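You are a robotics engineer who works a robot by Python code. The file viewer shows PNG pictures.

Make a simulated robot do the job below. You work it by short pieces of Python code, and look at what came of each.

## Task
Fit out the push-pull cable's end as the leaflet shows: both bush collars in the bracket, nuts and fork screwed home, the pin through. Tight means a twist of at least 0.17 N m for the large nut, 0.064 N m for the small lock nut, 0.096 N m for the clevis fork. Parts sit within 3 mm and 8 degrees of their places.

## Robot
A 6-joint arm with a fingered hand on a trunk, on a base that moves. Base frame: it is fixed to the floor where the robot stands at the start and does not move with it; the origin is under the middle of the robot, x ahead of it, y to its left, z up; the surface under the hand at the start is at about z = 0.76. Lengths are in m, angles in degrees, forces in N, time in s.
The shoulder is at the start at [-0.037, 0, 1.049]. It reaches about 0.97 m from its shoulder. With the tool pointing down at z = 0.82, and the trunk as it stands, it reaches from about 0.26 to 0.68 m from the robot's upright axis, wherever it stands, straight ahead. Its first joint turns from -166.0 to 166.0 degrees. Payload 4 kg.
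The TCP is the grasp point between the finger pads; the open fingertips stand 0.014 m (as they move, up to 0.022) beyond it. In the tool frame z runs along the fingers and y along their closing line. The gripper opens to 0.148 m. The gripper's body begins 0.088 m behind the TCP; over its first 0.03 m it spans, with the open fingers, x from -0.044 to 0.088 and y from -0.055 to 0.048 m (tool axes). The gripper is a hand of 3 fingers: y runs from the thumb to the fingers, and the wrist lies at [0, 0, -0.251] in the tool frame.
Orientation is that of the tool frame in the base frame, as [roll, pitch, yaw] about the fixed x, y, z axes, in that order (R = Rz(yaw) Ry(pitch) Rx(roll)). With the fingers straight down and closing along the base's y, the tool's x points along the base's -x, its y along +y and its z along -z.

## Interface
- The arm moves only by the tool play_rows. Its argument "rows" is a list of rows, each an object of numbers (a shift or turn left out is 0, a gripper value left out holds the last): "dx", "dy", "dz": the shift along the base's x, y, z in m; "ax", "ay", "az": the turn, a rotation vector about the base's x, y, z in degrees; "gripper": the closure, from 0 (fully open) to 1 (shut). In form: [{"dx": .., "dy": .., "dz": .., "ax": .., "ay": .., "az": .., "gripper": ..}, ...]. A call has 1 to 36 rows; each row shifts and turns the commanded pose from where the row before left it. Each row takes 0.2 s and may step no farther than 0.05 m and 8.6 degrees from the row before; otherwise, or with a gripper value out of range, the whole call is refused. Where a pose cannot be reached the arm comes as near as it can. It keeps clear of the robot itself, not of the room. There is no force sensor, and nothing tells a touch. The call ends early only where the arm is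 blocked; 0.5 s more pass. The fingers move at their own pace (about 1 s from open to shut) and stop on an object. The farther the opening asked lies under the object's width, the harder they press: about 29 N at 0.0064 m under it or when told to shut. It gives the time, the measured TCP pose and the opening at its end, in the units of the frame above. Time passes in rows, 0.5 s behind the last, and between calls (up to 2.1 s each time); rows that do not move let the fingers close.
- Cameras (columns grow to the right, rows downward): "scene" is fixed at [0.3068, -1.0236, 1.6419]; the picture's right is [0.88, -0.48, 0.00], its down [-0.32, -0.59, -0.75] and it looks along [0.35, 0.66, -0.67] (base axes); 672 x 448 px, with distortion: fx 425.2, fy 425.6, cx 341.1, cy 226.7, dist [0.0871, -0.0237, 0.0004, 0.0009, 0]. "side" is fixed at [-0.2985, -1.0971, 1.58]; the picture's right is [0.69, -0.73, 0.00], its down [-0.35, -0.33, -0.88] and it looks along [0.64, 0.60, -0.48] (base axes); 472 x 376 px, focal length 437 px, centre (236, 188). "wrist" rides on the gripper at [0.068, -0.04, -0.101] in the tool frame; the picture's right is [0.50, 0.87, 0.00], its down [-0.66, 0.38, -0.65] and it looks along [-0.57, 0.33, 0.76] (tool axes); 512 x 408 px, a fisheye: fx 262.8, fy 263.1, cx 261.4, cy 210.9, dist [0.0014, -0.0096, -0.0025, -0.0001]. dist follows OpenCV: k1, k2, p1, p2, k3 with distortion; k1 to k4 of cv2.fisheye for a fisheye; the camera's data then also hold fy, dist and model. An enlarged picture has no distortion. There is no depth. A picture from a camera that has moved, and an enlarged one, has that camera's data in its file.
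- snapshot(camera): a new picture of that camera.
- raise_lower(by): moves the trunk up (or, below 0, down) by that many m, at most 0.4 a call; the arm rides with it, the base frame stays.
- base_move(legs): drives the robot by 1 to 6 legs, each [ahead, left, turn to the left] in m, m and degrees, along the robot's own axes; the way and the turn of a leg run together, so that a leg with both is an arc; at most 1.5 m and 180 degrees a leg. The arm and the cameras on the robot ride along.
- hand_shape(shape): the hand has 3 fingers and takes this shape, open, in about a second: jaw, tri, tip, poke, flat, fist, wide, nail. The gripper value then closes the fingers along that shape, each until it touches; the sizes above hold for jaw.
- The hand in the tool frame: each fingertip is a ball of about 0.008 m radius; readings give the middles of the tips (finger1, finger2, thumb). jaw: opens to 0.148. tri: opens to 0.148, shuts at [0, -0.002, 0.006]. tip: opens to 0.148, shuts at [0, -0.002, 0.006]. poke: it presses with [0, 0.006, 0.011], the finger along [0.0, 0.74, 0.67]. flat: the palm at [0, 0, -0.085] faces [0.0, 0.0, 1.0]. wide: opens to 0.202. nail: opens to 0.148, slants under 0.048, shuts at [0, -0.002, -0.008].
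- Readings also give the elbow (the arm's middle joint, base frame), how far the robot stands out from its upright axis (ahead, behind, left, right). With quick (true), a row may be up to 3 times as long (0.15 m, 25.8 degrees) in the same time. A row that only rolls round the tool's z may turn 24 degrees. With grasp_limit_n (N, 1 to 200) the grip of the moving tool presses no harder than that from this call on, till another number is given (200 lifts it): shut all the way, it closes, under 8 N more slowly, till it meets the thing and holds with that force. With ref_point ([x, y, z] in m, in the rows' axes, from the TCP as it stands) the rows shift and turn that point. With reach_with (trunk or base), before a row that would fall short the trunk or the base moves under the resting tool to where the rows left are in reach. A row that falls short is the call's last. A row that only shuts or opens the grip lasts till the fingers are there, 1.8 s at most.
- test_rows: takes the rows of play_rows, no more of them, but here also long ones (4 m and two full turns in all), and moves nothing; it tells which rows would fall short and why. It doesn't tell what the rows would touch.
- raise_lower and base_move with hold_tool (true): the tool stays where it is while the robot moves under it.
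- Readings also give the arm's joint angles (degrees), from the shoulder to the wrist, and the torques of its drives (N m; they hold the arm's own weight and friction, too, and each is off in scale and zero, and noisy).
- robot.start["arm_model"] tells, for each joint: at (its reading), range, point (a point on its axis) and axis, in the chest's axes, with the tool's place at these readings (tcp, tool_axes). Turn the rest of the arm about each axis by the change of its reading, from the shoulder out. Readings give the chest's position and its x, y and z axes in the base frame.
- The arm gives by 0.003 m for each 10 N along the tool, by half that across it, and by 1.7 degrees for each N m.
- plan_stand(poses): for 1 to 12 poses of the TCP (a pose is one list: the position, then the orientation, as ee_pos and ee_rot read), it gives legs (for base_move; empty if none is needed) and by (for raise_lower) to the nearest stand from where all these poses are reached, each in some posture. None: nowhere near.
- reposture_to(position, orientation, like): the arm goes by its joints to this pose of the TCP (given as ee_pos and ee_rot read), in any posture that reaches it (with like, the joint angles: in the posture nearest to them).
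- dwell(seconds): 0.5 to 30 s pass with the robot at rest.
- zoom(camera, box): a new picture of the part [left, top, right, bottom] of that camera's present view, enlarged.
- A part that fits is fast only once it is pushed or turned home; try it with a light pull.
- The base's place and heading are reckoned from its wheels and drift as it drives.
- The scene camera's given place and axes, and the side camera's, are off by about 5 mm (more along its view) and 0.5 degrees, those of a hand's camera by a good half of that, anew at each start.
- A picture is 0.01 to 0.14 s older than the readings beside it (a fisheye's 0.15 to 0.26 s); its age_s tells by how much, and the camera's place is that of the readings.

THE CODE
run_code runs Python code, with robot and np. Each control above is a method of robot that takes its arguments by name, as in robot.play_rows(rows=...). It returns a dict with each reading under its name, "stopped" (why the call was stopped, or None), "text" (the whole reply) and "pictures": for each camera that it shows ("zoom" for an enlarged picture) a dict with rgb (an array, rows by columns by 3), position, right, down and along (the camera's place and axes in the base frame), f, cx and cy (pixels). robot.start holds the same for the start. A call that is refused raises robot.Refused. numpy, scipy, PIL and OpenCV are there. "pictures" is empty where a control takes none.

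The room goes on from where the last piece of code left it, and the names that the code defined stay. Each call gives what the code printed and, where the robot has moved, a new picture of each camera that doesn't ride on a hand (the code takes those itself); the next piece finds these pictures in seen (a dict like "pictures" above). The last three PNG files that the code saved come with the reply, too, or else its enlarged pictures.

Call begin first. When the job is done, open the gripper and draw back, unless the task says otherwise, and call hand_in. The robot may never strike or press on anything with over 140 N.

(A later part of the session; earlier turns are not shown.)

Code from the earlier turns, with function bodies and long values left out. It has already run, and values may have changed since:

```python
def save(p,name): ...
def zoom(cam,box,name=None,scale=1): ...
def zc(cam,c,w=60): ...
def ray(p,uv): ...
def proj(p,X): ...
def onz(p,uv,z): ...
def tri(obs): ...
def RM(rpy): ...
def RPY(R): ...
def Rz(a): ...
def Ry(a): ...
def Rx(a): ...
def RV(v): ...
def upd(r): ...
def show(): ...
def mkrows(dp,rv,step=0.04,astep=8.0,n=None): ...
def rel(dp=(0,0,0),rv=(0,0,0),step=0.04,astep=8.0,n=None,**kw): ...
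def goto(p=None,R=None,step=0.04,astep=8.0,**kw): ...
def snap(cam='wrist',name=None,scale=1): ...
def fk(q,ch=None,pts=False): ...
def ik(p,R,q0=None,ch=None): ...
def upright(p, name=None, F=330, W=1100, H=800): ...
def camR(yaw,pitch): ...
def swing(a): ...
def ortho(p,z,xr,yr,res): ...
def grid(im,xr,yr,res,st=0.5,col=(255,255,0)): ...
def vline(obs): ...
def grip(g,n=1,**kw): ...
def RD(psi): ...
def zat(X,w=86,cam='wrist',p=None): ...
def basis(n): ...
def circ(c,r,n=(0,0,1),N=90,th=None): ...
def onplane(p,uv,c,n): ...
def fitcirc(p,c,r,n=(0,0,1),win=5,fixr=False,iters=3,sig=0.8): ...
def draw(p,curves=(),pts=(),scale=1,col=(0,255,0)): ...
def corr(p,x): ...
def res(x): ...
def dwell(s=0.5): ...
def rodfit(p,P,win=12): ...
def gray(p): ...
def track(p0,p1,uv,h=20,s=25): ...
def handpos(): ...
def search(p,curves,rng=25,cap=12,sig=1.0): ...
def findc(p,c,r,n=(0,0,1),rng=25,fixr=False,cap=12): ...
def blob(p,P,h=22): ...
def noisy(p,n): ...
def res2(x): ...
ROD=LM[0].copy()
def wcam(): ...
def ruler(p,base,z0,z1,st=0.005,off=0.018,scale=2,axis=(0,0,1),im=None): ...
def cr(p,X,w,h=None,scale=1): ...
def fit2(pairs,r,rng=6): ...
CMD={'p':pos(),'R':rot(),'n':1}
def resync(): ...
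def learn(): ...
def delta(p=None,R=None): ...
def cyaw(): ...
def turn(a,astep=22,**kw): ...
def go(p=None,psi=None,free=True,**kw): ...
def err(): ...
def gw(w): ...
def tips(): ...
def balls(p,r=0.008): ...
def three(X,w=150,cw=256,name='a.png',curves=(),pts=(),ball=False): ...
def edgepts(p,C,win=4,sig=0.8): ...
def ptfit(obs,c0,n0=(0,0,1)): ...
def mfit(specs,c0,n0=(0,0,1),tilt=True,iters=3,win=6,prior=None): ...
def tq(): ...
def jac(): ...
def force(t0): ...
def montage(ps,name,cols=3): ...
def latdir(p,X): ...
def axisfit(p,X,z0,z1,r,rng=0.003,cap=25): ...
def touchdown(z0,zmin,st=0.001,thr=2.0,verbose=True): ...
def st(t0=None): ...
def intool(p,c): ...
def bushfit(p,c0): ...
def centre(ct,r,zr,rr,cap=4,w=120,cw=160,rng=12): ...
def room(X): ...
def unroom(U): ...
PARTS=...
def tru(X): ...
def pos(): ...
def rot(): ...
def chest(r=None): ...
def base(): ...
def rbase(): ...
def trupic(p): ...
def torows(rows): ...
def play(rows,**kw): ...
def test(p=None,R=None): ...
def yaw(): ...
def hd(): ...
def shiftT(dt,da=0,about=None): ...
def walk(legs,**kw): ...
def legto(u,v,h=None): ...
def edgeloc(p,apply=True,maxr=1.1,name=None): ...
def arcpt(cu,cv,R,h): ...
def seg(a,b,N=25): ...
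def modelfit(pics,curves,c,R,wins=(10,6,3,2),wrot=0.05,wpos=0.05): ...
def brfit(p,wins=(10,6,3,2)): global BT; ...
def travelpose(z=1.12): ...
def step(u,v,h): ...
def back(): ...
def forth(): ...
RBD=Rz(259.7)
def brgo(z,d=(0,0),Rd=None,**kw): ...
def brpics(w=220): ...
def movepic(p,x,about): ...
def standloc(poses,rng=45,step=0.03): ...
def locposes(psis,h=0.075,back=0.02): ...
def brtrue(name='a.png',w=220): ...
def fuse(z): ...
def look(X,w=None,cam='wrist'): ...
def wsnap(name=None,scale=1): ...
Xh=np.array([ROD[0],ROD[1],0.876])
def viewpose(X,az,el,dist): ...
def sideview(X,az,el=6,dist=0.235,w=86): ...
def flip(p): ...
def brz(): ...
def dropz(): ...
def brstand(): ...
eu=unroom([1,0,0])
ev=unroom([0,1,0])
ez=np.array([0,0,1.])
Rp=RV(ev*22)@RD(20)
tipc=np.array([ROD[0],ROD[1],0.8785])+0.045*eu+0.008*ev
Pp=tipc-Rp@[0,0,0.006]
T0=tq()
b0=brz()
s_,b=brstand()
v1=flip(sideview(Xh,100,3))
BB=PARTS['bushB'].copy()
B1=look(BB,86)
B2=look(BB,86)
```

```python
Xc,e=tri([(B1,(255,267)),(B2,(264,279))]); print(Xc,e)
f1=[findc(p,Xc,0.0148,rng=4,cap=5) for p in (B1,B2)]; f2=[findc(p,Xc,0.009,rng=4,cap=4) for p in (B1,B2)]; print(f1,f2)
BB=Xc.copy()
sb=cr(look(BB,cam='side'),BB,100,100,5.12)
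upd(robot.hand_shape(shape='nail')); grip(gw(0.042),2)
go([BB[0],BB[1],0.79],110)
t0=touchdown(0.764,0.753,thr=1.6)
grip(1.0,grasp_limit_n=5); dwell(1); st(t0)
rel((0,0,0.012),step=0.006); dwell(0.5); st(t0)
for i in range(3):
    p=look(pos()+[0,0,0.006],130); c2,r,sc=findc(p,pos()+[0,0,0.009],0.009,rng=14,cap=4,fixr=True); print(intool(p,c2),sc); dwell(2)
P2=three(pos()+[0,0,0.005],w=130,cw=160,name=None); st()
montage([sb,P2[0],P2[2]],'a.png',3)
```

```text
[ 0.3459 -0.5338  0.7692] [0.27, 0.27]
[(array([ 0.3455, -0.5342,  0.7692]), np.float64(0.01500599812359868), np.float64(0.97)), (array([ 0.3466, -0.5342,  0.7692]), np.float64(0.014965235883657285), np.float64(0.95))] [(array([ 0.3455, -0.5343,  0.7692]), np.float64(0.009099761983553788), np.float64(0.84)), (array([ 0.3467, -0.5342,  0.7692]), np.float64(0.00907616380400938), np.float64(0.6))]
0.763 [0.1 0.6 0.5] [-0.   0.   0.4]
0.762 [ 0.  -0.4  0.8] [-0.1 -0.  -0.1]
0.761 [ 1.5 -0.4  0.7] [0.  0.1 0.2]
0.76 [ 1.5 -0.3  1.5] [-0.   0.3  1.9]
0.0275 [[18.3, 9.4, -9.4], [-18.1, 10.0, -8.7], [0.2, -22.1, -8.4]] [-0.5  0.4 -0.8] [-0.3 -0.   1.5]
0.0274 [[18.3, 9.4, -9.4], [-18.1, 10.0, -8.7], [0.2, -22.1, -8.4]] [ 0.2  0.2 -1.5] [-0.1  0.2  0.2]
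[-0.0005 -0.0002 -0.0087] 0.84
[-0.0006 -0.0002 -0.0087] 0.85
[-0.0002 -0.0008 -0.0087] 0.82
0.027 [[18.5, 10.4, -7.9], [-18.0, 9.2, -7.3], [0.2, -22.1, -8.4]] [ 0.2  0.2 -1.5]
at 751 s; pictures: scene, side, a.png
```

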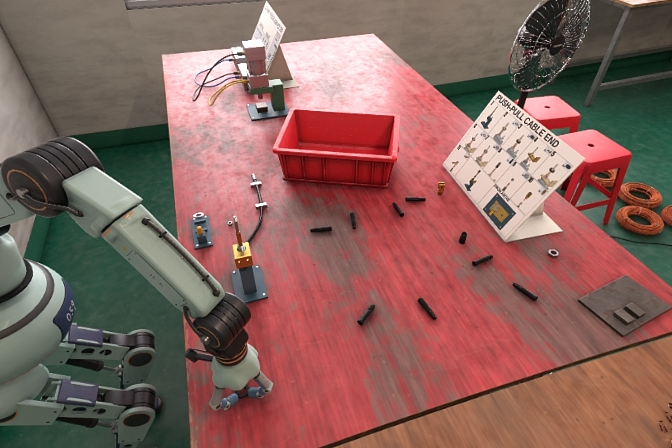

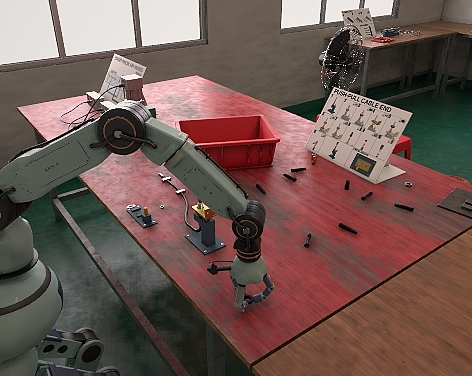

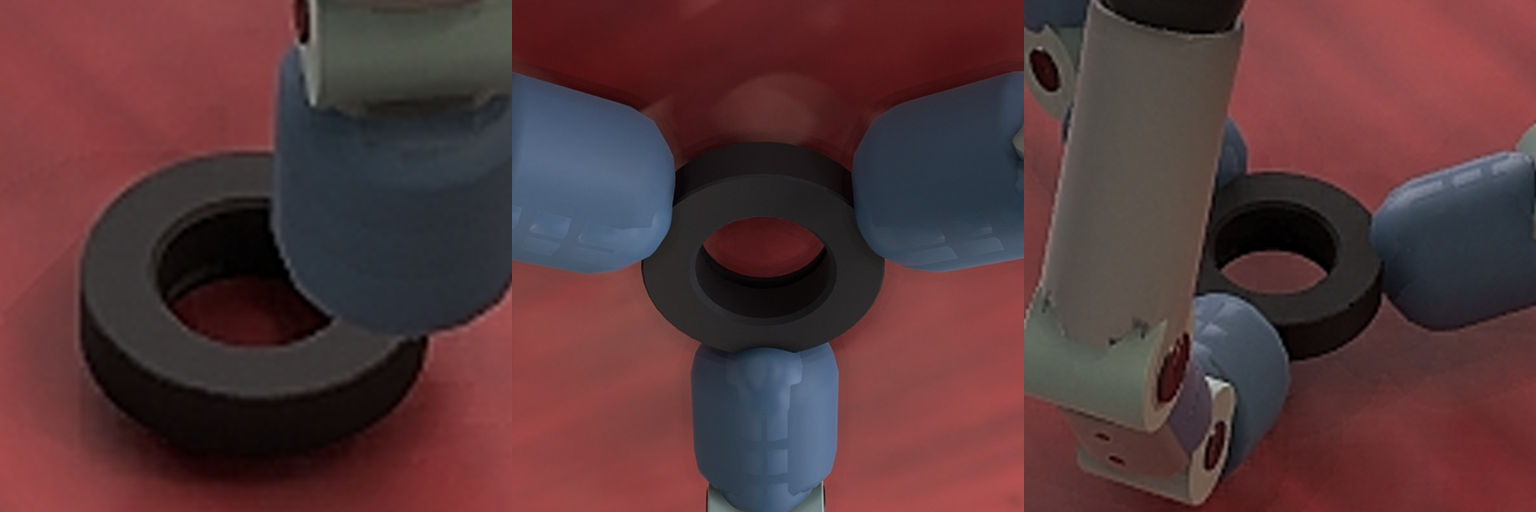

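```python
ct=intool(p,c2)
go([0.37,-0.48,0.85],110,step=0.025); go([0.42,-0.38,1.015],110,step=0.025); go([ROD[0]+0.0005,ROD[1],1.015],110,step=0.025)
go([ROD[0]+0.0005,ROD[1],0.992],110,step=0.01)
e,ims,ct=centre(ct,0.0149,(0.94,0.965),0.0037,cap=5)
if np.linalg.norm(e)<0.003:
    rel((-e[0],-e[1],0)); go([CMD['p'][0],CMD['p'][1],0.92],step=0.008); T0=tq(); go([CMD['p'][0],CMD['p'][1],0.8985],step=0.005); print(force(T0))
    for i in range(6):
        e,ims,ct=centre(ct,0.0149,(0.912,0.932),0.0055,cap=5)
        if np.linalg.norm(e)<0.0005 or np.linalg.norm(e)>0.003: break
        rel((-e[0]*0.8,-e[1]*0.8,0)); dwell()
print(force(T0))
montage(ims+[cr(look(pos(),cam='side'),pos(),160,160,3.2)],'a.png')
```

```text
off [-1.82 -0.68] tool [-0.4 -0.8 -8.6] 0.71 0.76 3.7 cmd [ 0.4599 -0.2325  0.9921]
[-0.1203 -0.2221 -0.3135]
off [ 0.58 -0.26] tool [-0.8 -0.6 -8. ] 0.69 0.7 5.45 cmd [ 0.4616 -0.2318  0.8984]
off [-0.32  0.18] tool [-0.9 -0.6 -7.9] 0.68 0.7 5.45 cmd [ 0.4612 -0.2316  0.8984]
[-0.0868 -0.0209  0.3151]
at 765 s; pictures: scene, side, a.png
```

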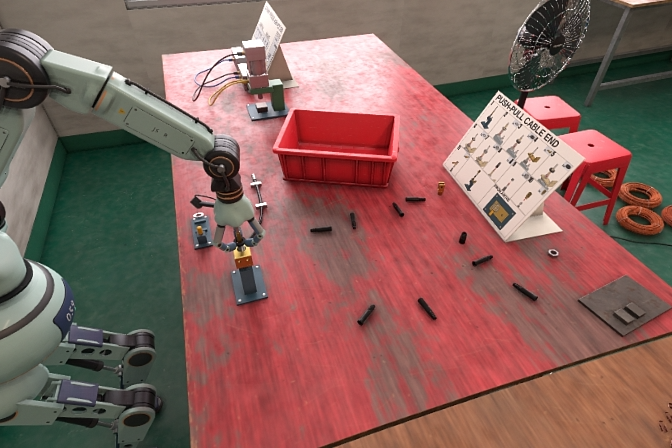

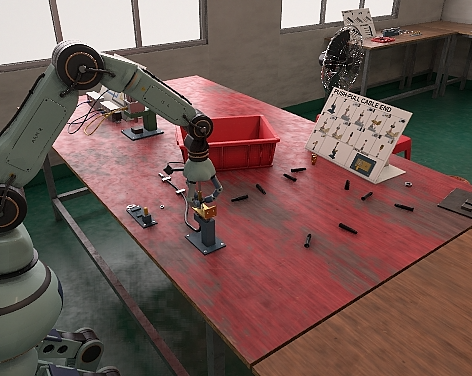

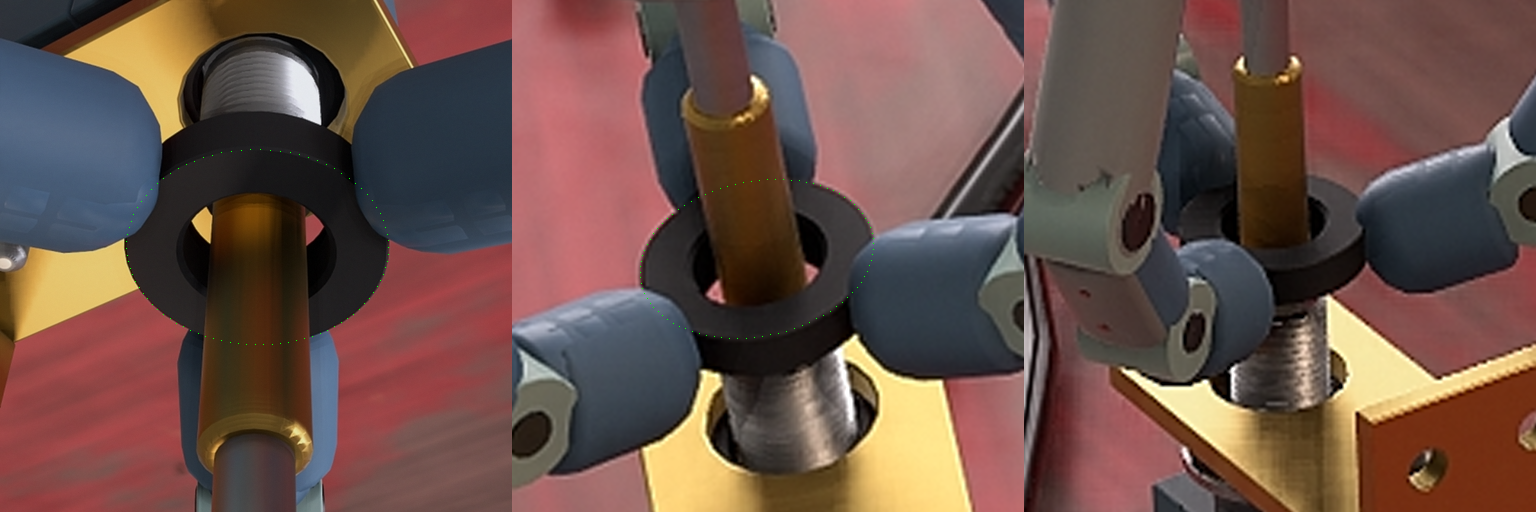

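```python
for i in range(4):
    rel((0,0,-0.001)); dwell(); F=force(T0); print(np.round(CMD['p'][2],4),np.round(F,1))
    if F[2]>1.2: break
grip(gw(0.04),2); dwell(1)
Xs=np.array([ROD[0],ROD[1],0.885])
P=three(Xs,w=110,cw=160,name=None)
go([ROD[0],ROD[1],1.03],110,step=0.02); upd(robot.hand_shape(shape='tip'))
v1=flip(sideview(Xh+[0,0,0.003],100,2))
montage([P[0],P[2],cr(v1,Xh,400,400,1.28)],'a.png',3)
```

```text
0.8974 [-0.1 -0.1  0.4]
0.8964 [ 0.1 -0.   1. ]
0.8954 [-0.  -0.2  2.4]
at 782 s; pictures: scene, side, a.png
```

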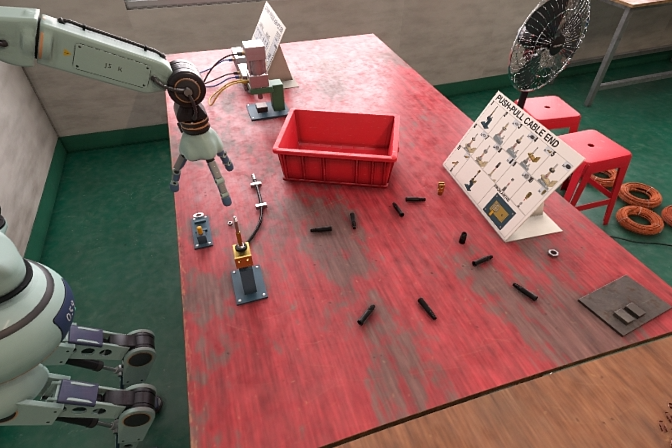

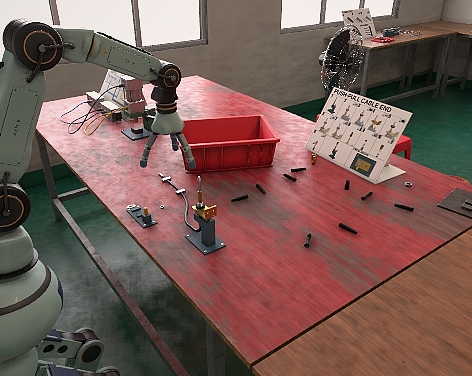

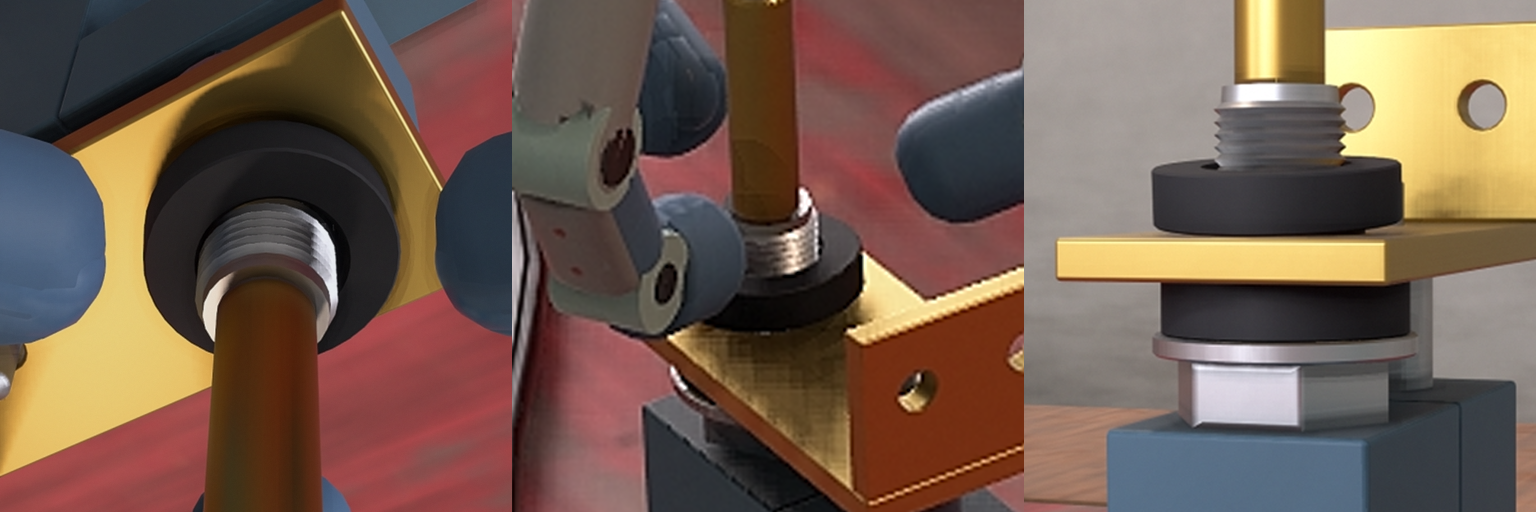

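```python
montage([ruler(cr(v1,Xh+[0,0,0.004],330,240,4),ROD*[1,1,0],0.864,0.896,st=0.002,scale=1,off=0.018)],'a.png',1)
```

```text
at 782 s; pictures: a.png
```

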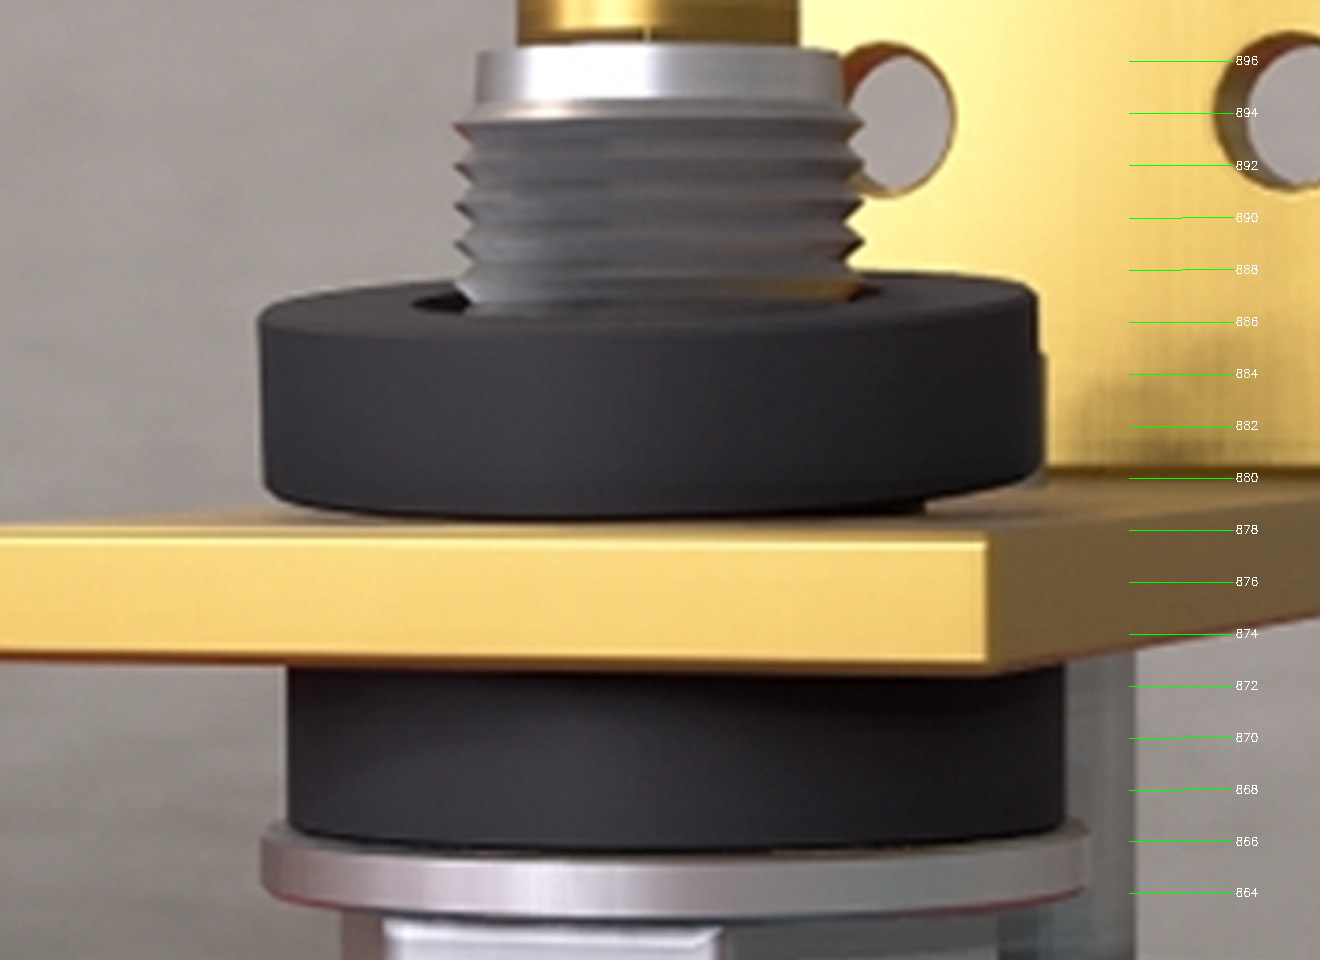

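```python
grip(gw(0.04),grasp_limit_n=5)
go([ROD[0]+0.0008,ROD[1]+0.0003,1.03],110); go([ROD[0]+0.0008,ROD[1]+0.0003,0.92],110,step=0.02); T0=tq(); go([ROD[0]+0.0008,ROD[1]+0.0003,0.8975],110,step=0.005); print(force(T0))
Xb=np.array([ROD[0],ROD[1],0.886])
s0=cr(look(Xb,cam='scene'),Xb,160,160,3.2); d0=cr(look(Xb,cam='side'),Xb,160,160,3.2)
ub=proj(d0,Xb+0.0149*unroom([-0.35,-0.94,0])-[0,0,0.002]); us=proj(s0,Xb+0.0149*unroom([0,-1,0])-[0,0,0.001])
def bmove():
    s1=cr(look(Xb,cam='scene'),Xb,160,160,3.2); u,m=track(s0,s1,us,30,20); return np.round((u-us)/(s0['f']/1.1/1000),2),round(m,2),s1
for w in [0.033,0.029,0.0255]:
    grip(gw(w),2); dwell(); st(T0); d,m,s1=bmove(); print(d,m)
montage([s0,s1,look(Xb,110)],'a.png')
```

```text
[ 0.1983 -0.01    0.1557]
0.0328 [[20.6, 11.6, 5.7], [-20.8, 12.1, 5.9], [-0.1, -24.2, 6.1]] [-0.4 -0.  -0.9] [-0.1  0.2  1.3]
[0.03 0.01] 0.98
0.0294 [[20.1, 12.2, 6.7], [-20.2, 11.0, 6.1], [0.0, -23.3, 5.5]] [-0.4 -0.  -0.9] [-0.1  0.1  0.8]
[-0.04  0.01] 0.98
0.0259 [[18.2, 9.5, 6.8], [-19.4, 10.9, 5.9], [-0.2, -21.2, 6.0]] [ 0.8  0.9 -1.1] [-0.6 -0.2  1.6]
[-0.09  0.01] 0.97
at 795 s; pictures: scene, side, a.png
```

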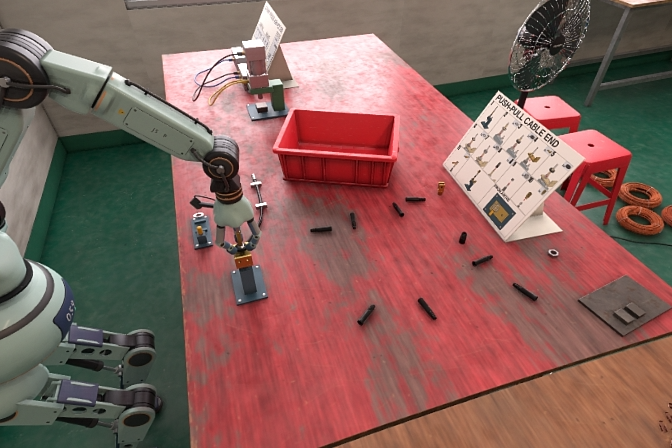

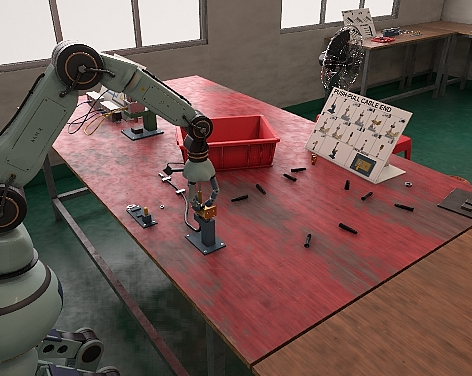

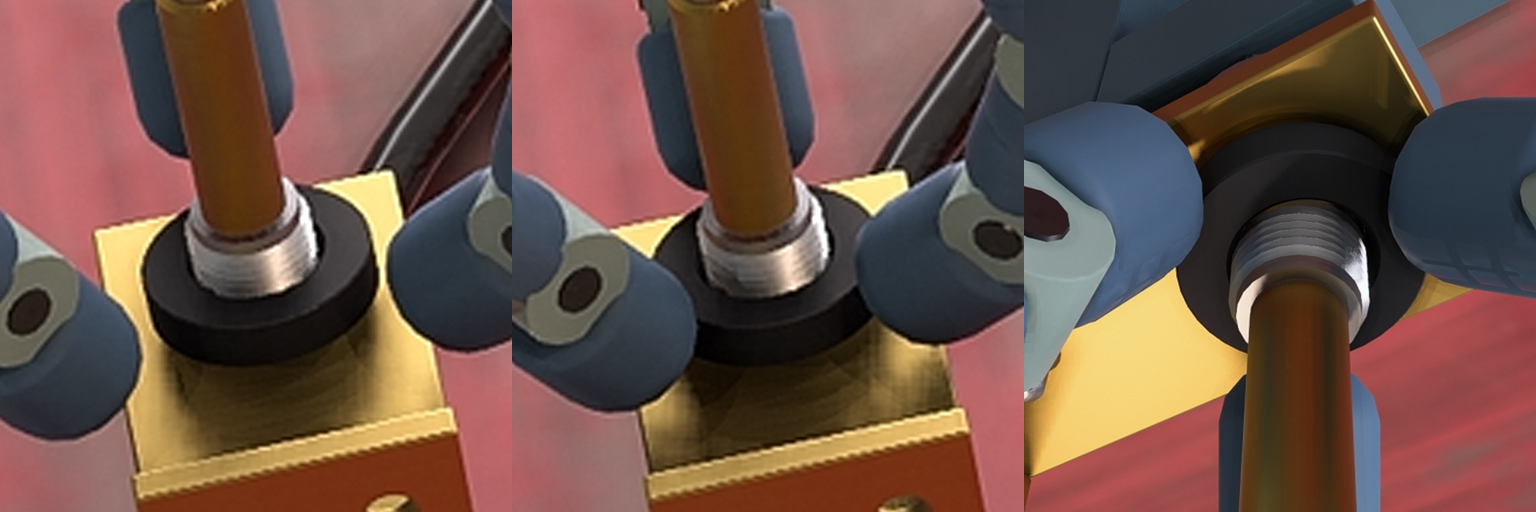

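```python
grip(gw(0.04),2); go([ROD[0],ROD[1],1.03],110,step=0.02)
grip(1.0,grasp_limit_n=10)
Rp=RV(-eu*22)@RD(110)
tipc=np.array([ROD[0],ROD[1],0.877])+0.042*ev
Pp=tipc-Rp@[0,0,0.006]
go(np.r_[(Pp+0.02*ev)[:2],1.03],110); print(test(Pp,Rp))
goto(Pp+0.01*ev+[0,0,0.10],Rp); goto(Pp,Rp,step=0.015); dwell(); T0=tq()
b0=brz(); uc=proj(b0,np.array([ROD[0],ROD[1],0.8768])+RBD@[0.06,-0.02,0.0]); s0=cr(look(Xb,cam='scene'),Xb,160,160,3.2)
for i in range(16):
    rel(-0.0008*ev); dwell(); d,m,b=dropz(); d2,m2,s1=bmove(); F=force(T0); print(i,d,m,d2,m2,np.round(F,1))
    if d2[1]>0.8 or np.linalg.norm(F[:2])>1.8: break
montage([s0,s1,b],'a.png')
```

```text
every row is in reach
fingertips at the last pose, as now bent (base frame): [[0.448, -0.195, 0.871], [0.452, -0.204, 0.876], [0.442, -0.202, 0.876]]
0 [-0.  0.] 1.0 [-0.02 -0.  ] 0.99 [-0.3  0.1  0.2]
1 [-0.  0.] 1.0 [-0.04 -0.01] 0.99 [-0.1 -0.1 -0.2]
2 [-0.01  0.01] 0.98 [-0.03 -0.  ] 0.99 [ 0.2 -1.  -1.1]
3 [-0.01  0.01] 0.99 [-0.01 -0.  ] 0.99 [0.  0.1 0.2]
4 [-0.01  0.01] 0.99 [-0.02 -0.  ] 0.99 [-0.   0.1 -0.1]
5 [-0.01  0.01] 0.99 [-0.01 -0.  ] 0.99 [-0.1  0.3 -0.1]
6 [-0.01  0.01] 0.99 [0. 0.] 0.99 [-0.   0.1 -0.1]
7 [-0.01  0.01] 0.99 [0. 0.] 0.99 [-0.1 -0.   0.1]
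8 [-0.01  0.01] 0.98 [-0.01 -0.  ] 0.99 [-0.1  0.1  0.1]
9 [-0.01  0.01] 0.98 [-0.  0.] 0.99 [-0.2  0.2  0.3]
10 [-0.01  0.01] 0.98 [0.01 0.01] 0.99 [ 0.  -0.   0.1]
11 [-0.01  0.01] 0.98 [0.02 0.01] 0.99 [-0.1 -0.1 -0.3]
12 [-0.02  0.43] 0.93 [-0.38  0.41] 0.98 [0.  1.1 0.2]
13 [0.92 0.56] 0.95 [0.86 2.44] 0.88 [ 0.2  1.1 -0.3]
at 818 s; pictures: scene, side, a.png
```

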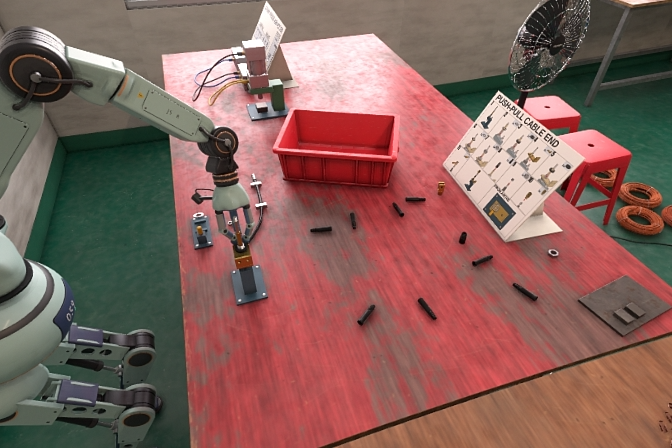

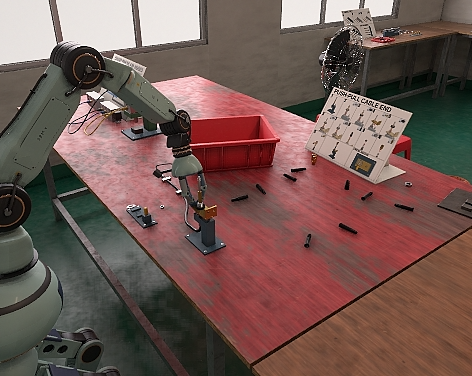

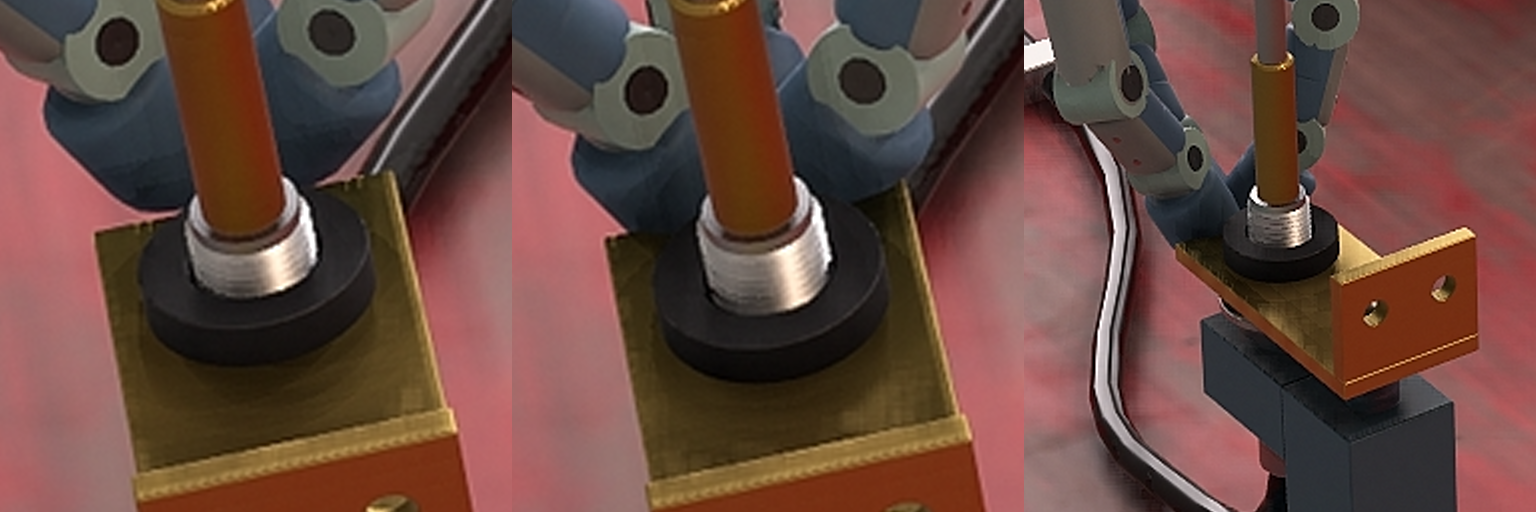

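```python
rel(0.015*ev,step=0.005); rel(0.01*ev+[0,0,0.14],step=0.03); go(None,110); grip(gw(0.14))
brstand()
v1=flip(sideview(Xh+[0,0,0.003],100,2))
Wx=np.array([0.417,0.092,0.765])
go([0.42,0.05,1.0],110); go([Wx[0],Wx[1],0.84],140); A1=look(Wx,100); A3=cr(look(Wx,cam='side'),Wx,128,128,4)
go([Wx[0],Wx[1],0.84],60); A2=look(Wx,100)
montage([cr(v1,Xh+[0,0,0.004],330,240,3)],'b.png',1)
montage([A1,A2,A3],'a.png',3)
```

```text
[-0.02 -0.22  0.68] [  -0.5388   -0.0616 -100.4713] 0.5086505190311419
at 840 s; pictures: scene, side, b.png, a.png
```

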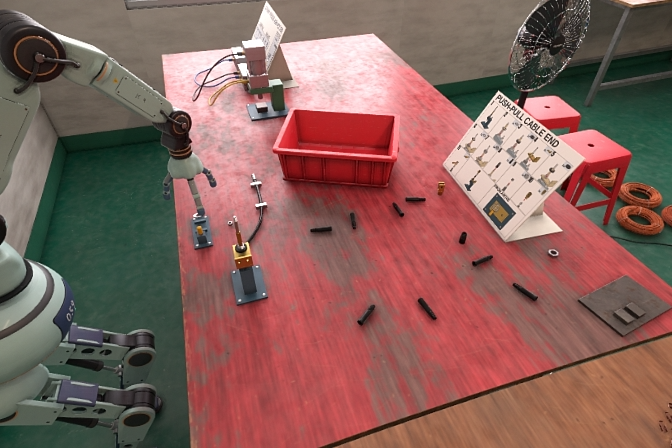

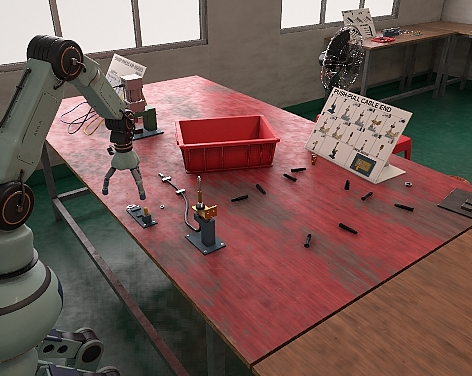

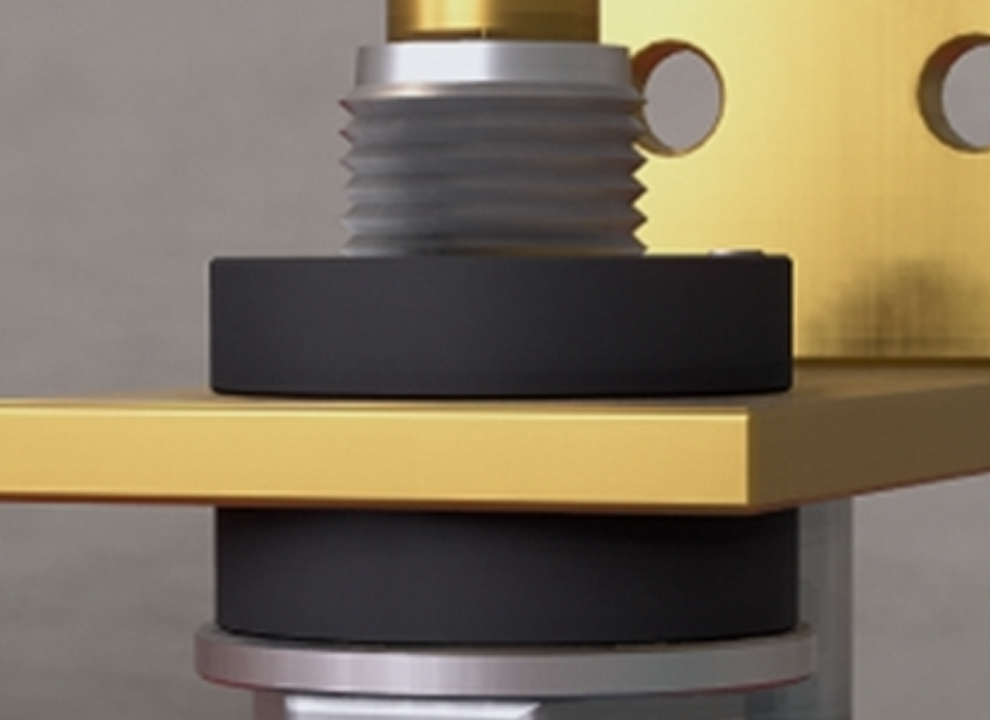

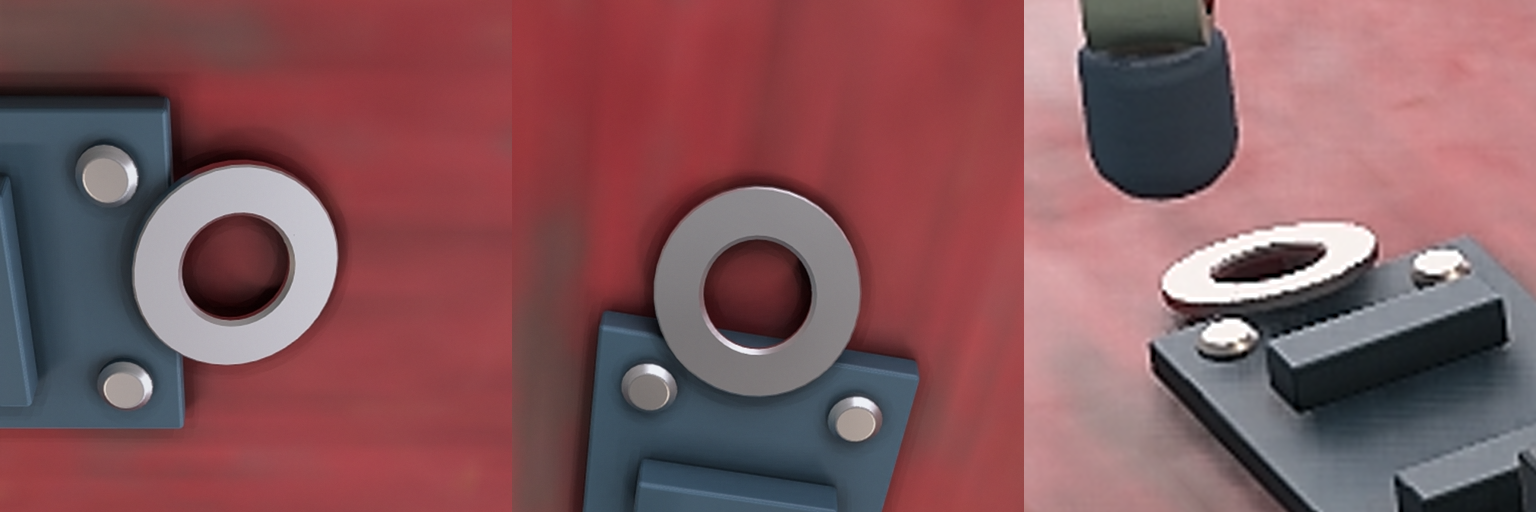

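```python
Xw,e=tri([(A1,(236,266)),(A2,(245,292))]); print(Xw,e)
c,n=mfit([(A1,0.0159,0,None),(A2,0.0159,0,None),(A1,0.0089,0,None),(A2,0.0089,0,None)],Xw,RV(-eu*12)@ez); print(c,n,np.degrees(np.arccos(n[2])))
grip(1.0,grasp_limit_n=10)
go([c[0],c[1],0.80],110)
t0=touchdown(0.785,0.772,thr=1.2)
for i in range(9):
    rel(0.005*ev,step=0.0025); dwell(); F=force(t0); print(np.round(CMD['p'],4),np.round(F,1))
    if F[2]<1.0: rel((0,0,-0.001))
    if F[2]>4: rel((0,0,0.001))
rel((0,0,0.02),step=0.005); grip(gw(0.12)); go(CMD['p']+[0,0,0.04])
Wx=c+0.045*ev; Wx[2]=0.7625
A1=look(Wx,130); montage([A1,cr(look(Wx,cam='side'),Wx,200,200,2.56)],'a.png',2)
```

```text
[0.4146 0.0898 0.7658] [0.23, 0.23]
[0.4145 0.09   0.7668] [0.1099 0.2471 0.9627] 15.688943016351805
0.7841 [-0.3 -0.2  1.6] [-0.3  0.2  2.3]
[0.4153 0.0948 0.7841] [ 0.2 -0.2 -0. ]
[0.4162 0.0997 0.7831] [ 0.  -0.1 -0.5]
[0.4171 0.1047 0.7821] [-0.2 -0.3  2.3]
[0.418  0.1096 0.7821] [ 0.8 -0.3 -0.4]
[0.4189 0.1145 0.7811] [ 0.1 -0.2 -0.3]
[0.4197 0.1194 0.7801] [ 0.2 -0.2 -1.7]
[0.4206 0.1243 0.7791] [ 0.2 -0.1 -1.5]
[0.4215 0.1293 0.7781] [ 0.2 -0.4 -1. ]
[0.4224 0.1342 0.7771] [ 0.4 -1.4  0.9]
at 870 s; pictures: scene, side, a.png
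```

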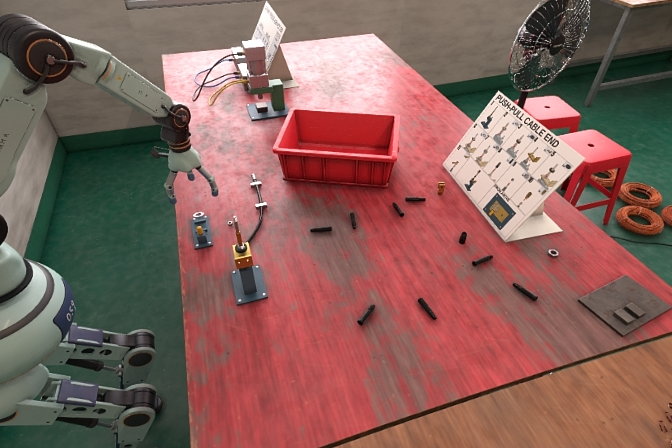

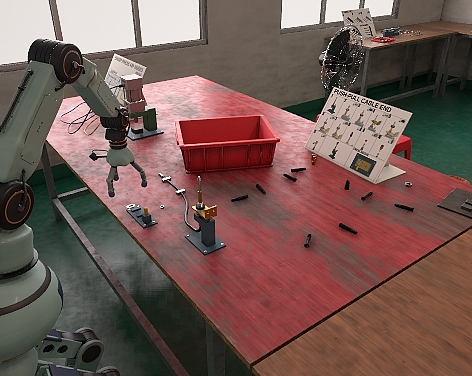

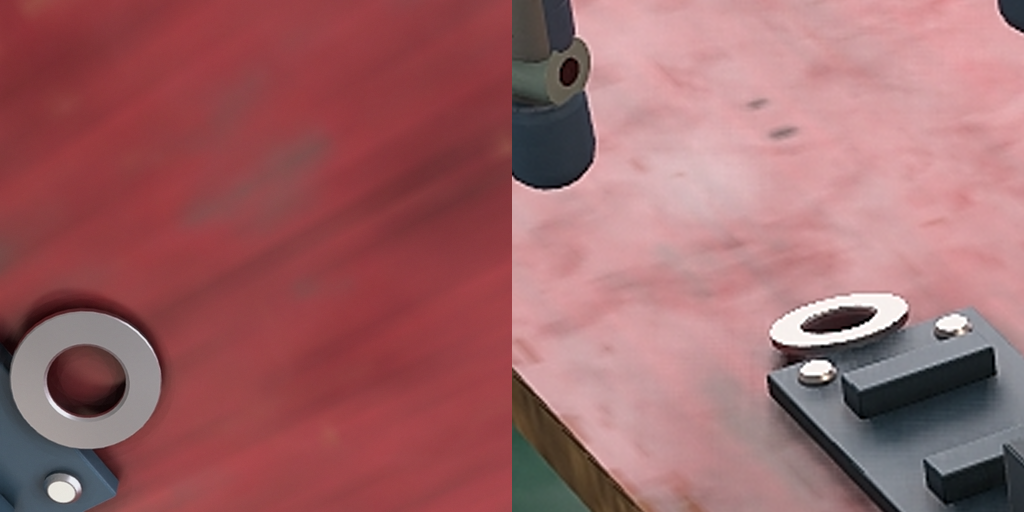

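```python
grip(1.0); go([c[0],c[1],0.80],110); go([c[0],c[1],0.789],110); t0=(tq()+(dwell() and tq()))/2
for i in range(12):
    rel((0,0,-0.001)); dwell(); F=force(t0); print(np.round(CMD['p'][2],4),np.round(F,1))
    if F[2]>3.5: break
ims=[cr(look(c,cam='side'),c,160,160,2.4)]
for i in range(16):
    rel(0.003*ev+[0,0,-0.0006 if i<6 else 0],step=0.003); dwell(); F=force(t0); print(np.round(CMD['p'],4),np.round(F,1))
    if F[2]<2.0: rel((0,0,-0.0008))
    if F[2]>6: rel((0,0,0.001))
    if i in (3,9,15): ims.append(cr(look(c,cam='side'),c+0.01*ev,160,160,2.4))
montage(ims,'a.png',4)
```

```text
0.7879 [-0.2  0.1  0.1]
0.7869 [-0.1  0.1 -0.1]
0.7859 [-0.1  0.2  0.7]
0.7849 [0.  0.2 1.7]
0.7839 [-0.4  0.3  2.8]
0.7829 [-0.9  0.3  5.8]
[0.4151 0.0931 0.7823] [0.3 1.3 1.1]
[0.4157 0.0961 0.7809] [ 1.6 -0.3 -0.5]
[0.4162 0.099  0.7795] [ 0.  -1.5  4.7]
[0.4168 0.102  0.7789] [-0.2  0.1  2.6]
[0.4173 0.1049 0.7783] [-0.3 -0.7  4. ]
[0.4178 0.1079 0.7777] [-0.6 -0.9  3.6]
[0.4184 0.1108 0.7777] [ 0.2 -0.7  2.9]
[0.4189 0.1138 0.7777] [-0.6 -2.   5.8]
[0.4194 0.1167 0.7777] [-0.5 -2.6  5.4]
[0.42   0.1197 0.7777] [-0.1 -1.8  4.2]
[0.4205 0.1226 0.7777] [-0.8 -3.2  6.2]
[0.421  0.1256 0.7787] [ 0.4 -1.4  2.3]
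[0.4216 0.1285 0.7787] [-0.2 -0.9  2.3]
[0.4221 0.1315 0.7787] [-0.1 -0.1 -0.9]
[0.4227 0.1344 0.7779] [-0.1 -0.2 -0.7]
[0.4232 0.1374 0.7771] [-0.1  0.  -0.4]
at 904 s; pictures: scene, side, a.png
```

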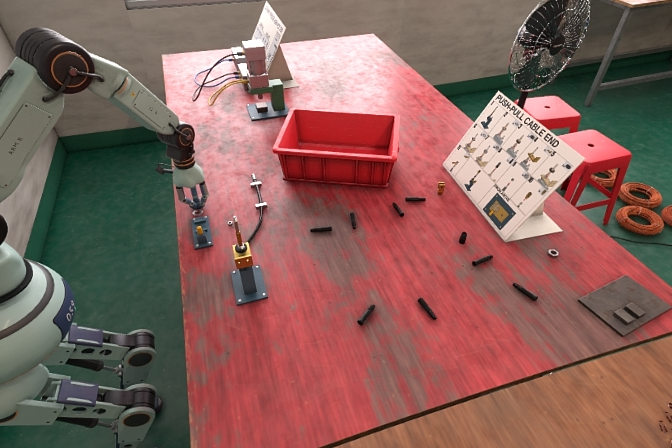

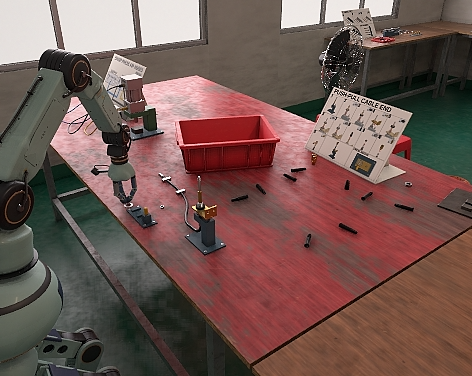

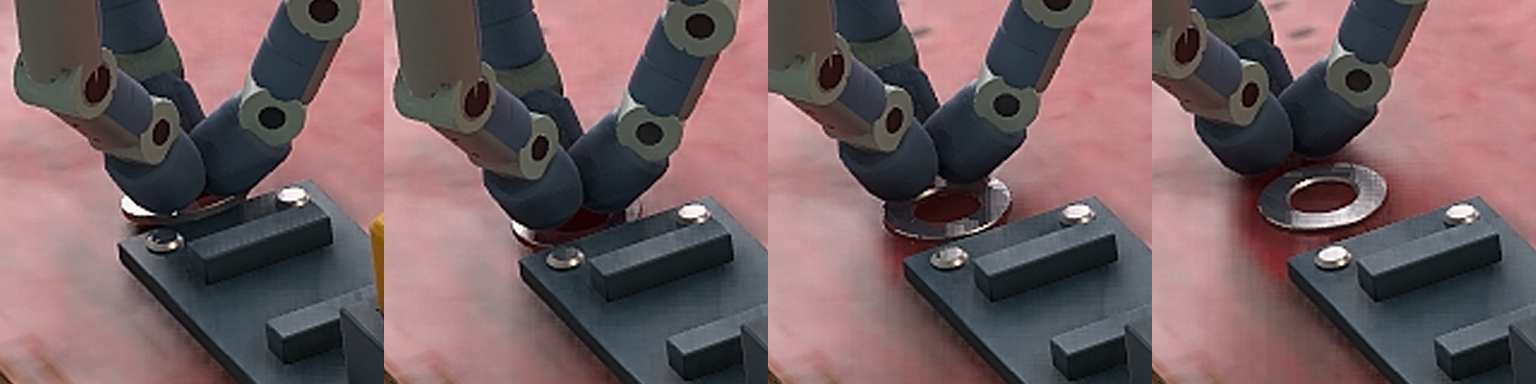

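```python
rel((0,0,0.06),step=0.02); upd(robot.hand_shape(shape='nail'))
Wx=c+0.02*ev; Wx[2]=0.7625
go([Wx[0],Wx[1],0.83],110); A1=look(Wx,130); c1,r,sc=findc(A1,Wx,0.0159,rng=45); print(c1,r,sc)
go([Wx[0],Wx[1],0.83],30); A2=look(Wx,130); c2,r,sc=findc(A2,c1,0.0159,rng=20); print(c2,r,sc)
Wx=(c1+c2)/2; print('gap to plate edge',(Wx-np.array([0.4139,0.0792,0]))@ev)
montage([draw(A1,[circ(c1,0.0159)]),draw(A2,[circ(c2,0.0159)])],'a.png',2)
```

```text
[0.4165 0.1087 0.7625] 0.015848157619383737 1.0
[0.4154 0.1087 0.7625] 0.0158749924975141 1.0
gap to plate edge 0.029349312457876912
at 910 s; pictures: scene, side, a.png
```

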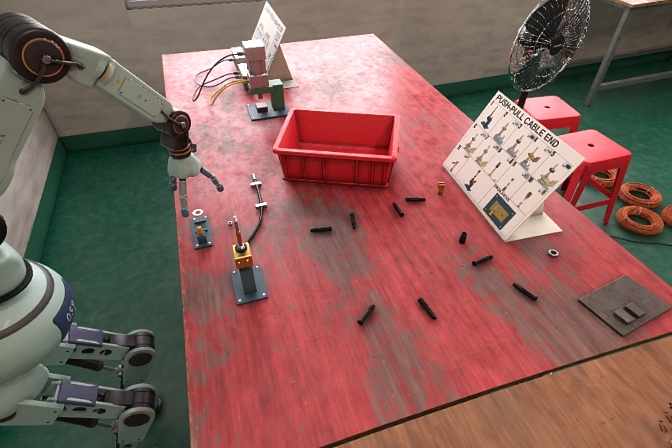

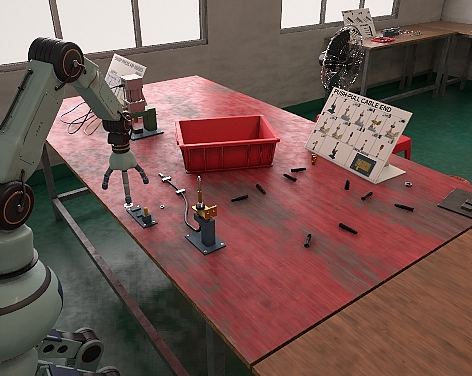

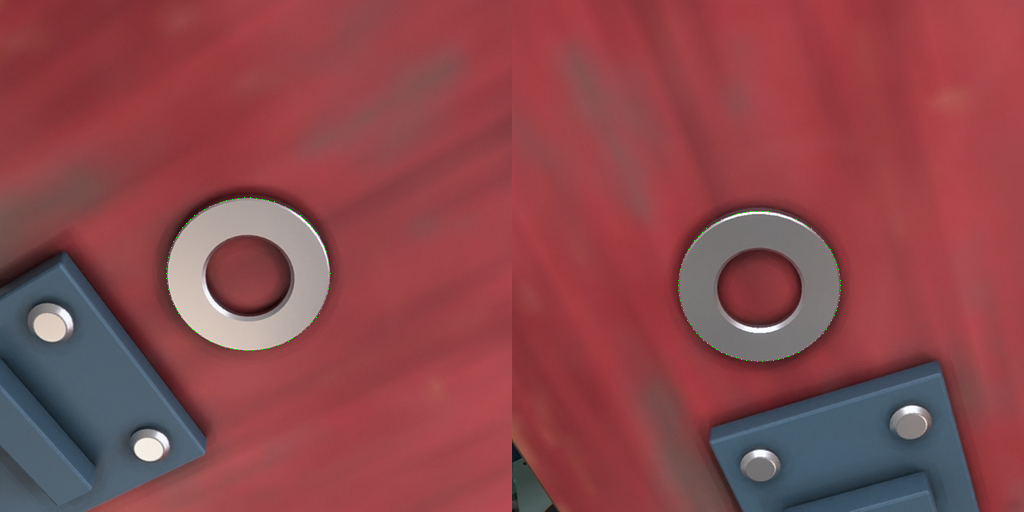

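```python
grip(gw(0.042),2,grasp_limit_n=5)
go([Wx[0],Wx[1],0.79],110)
t0=touchdown(0.764,0.753,thr=2.5)
P0=three(Wx,w=130,cw=160,name=None)
grip(1.0,grasp_limit_n=5); dwell(0.5); st(t0)
P1=three(Wx,w=130,cw=160,name=None)
rel((0,0,0.008),step=0.008); dwell(0.5); st(t0)
P2=three(Wx+[0,0,0.008],w=130,cw=160,name=None)
montage(P1+P2,'a.png',3)
```

```text
0.763 [-0.3  2.5  0.4] [-0.1 -0.   0.4]
0.762 [-0.4  2.1 -1.1] [-0.1  0.1 -0.1]
0.761 [0.9 1.2 1.2] [-0.5  1.1  0.9]
0.76 [1.  1.2 2.3] [-0.2  0.2  2.5]
0.759 [0.4 1.1 3.2] [0.3 0.5 4.4]
0.0276 [[18.3, 10.4, -9.1], [-18.3, 9.8, -9.5], [0.2, -22.3, -9.1]] [0.2 1.4 1.5] [-0.1  0.6  3.3]
0.0274 [[18.3, 10.4, -9.1], [-18.0, 10.2, -9.4], [0.2, -22.3, -9.1]] [-0.4  0.3  0. ] [-0.   0.  -0.2]
at 925 s; pictures: scene, side, a.png
```

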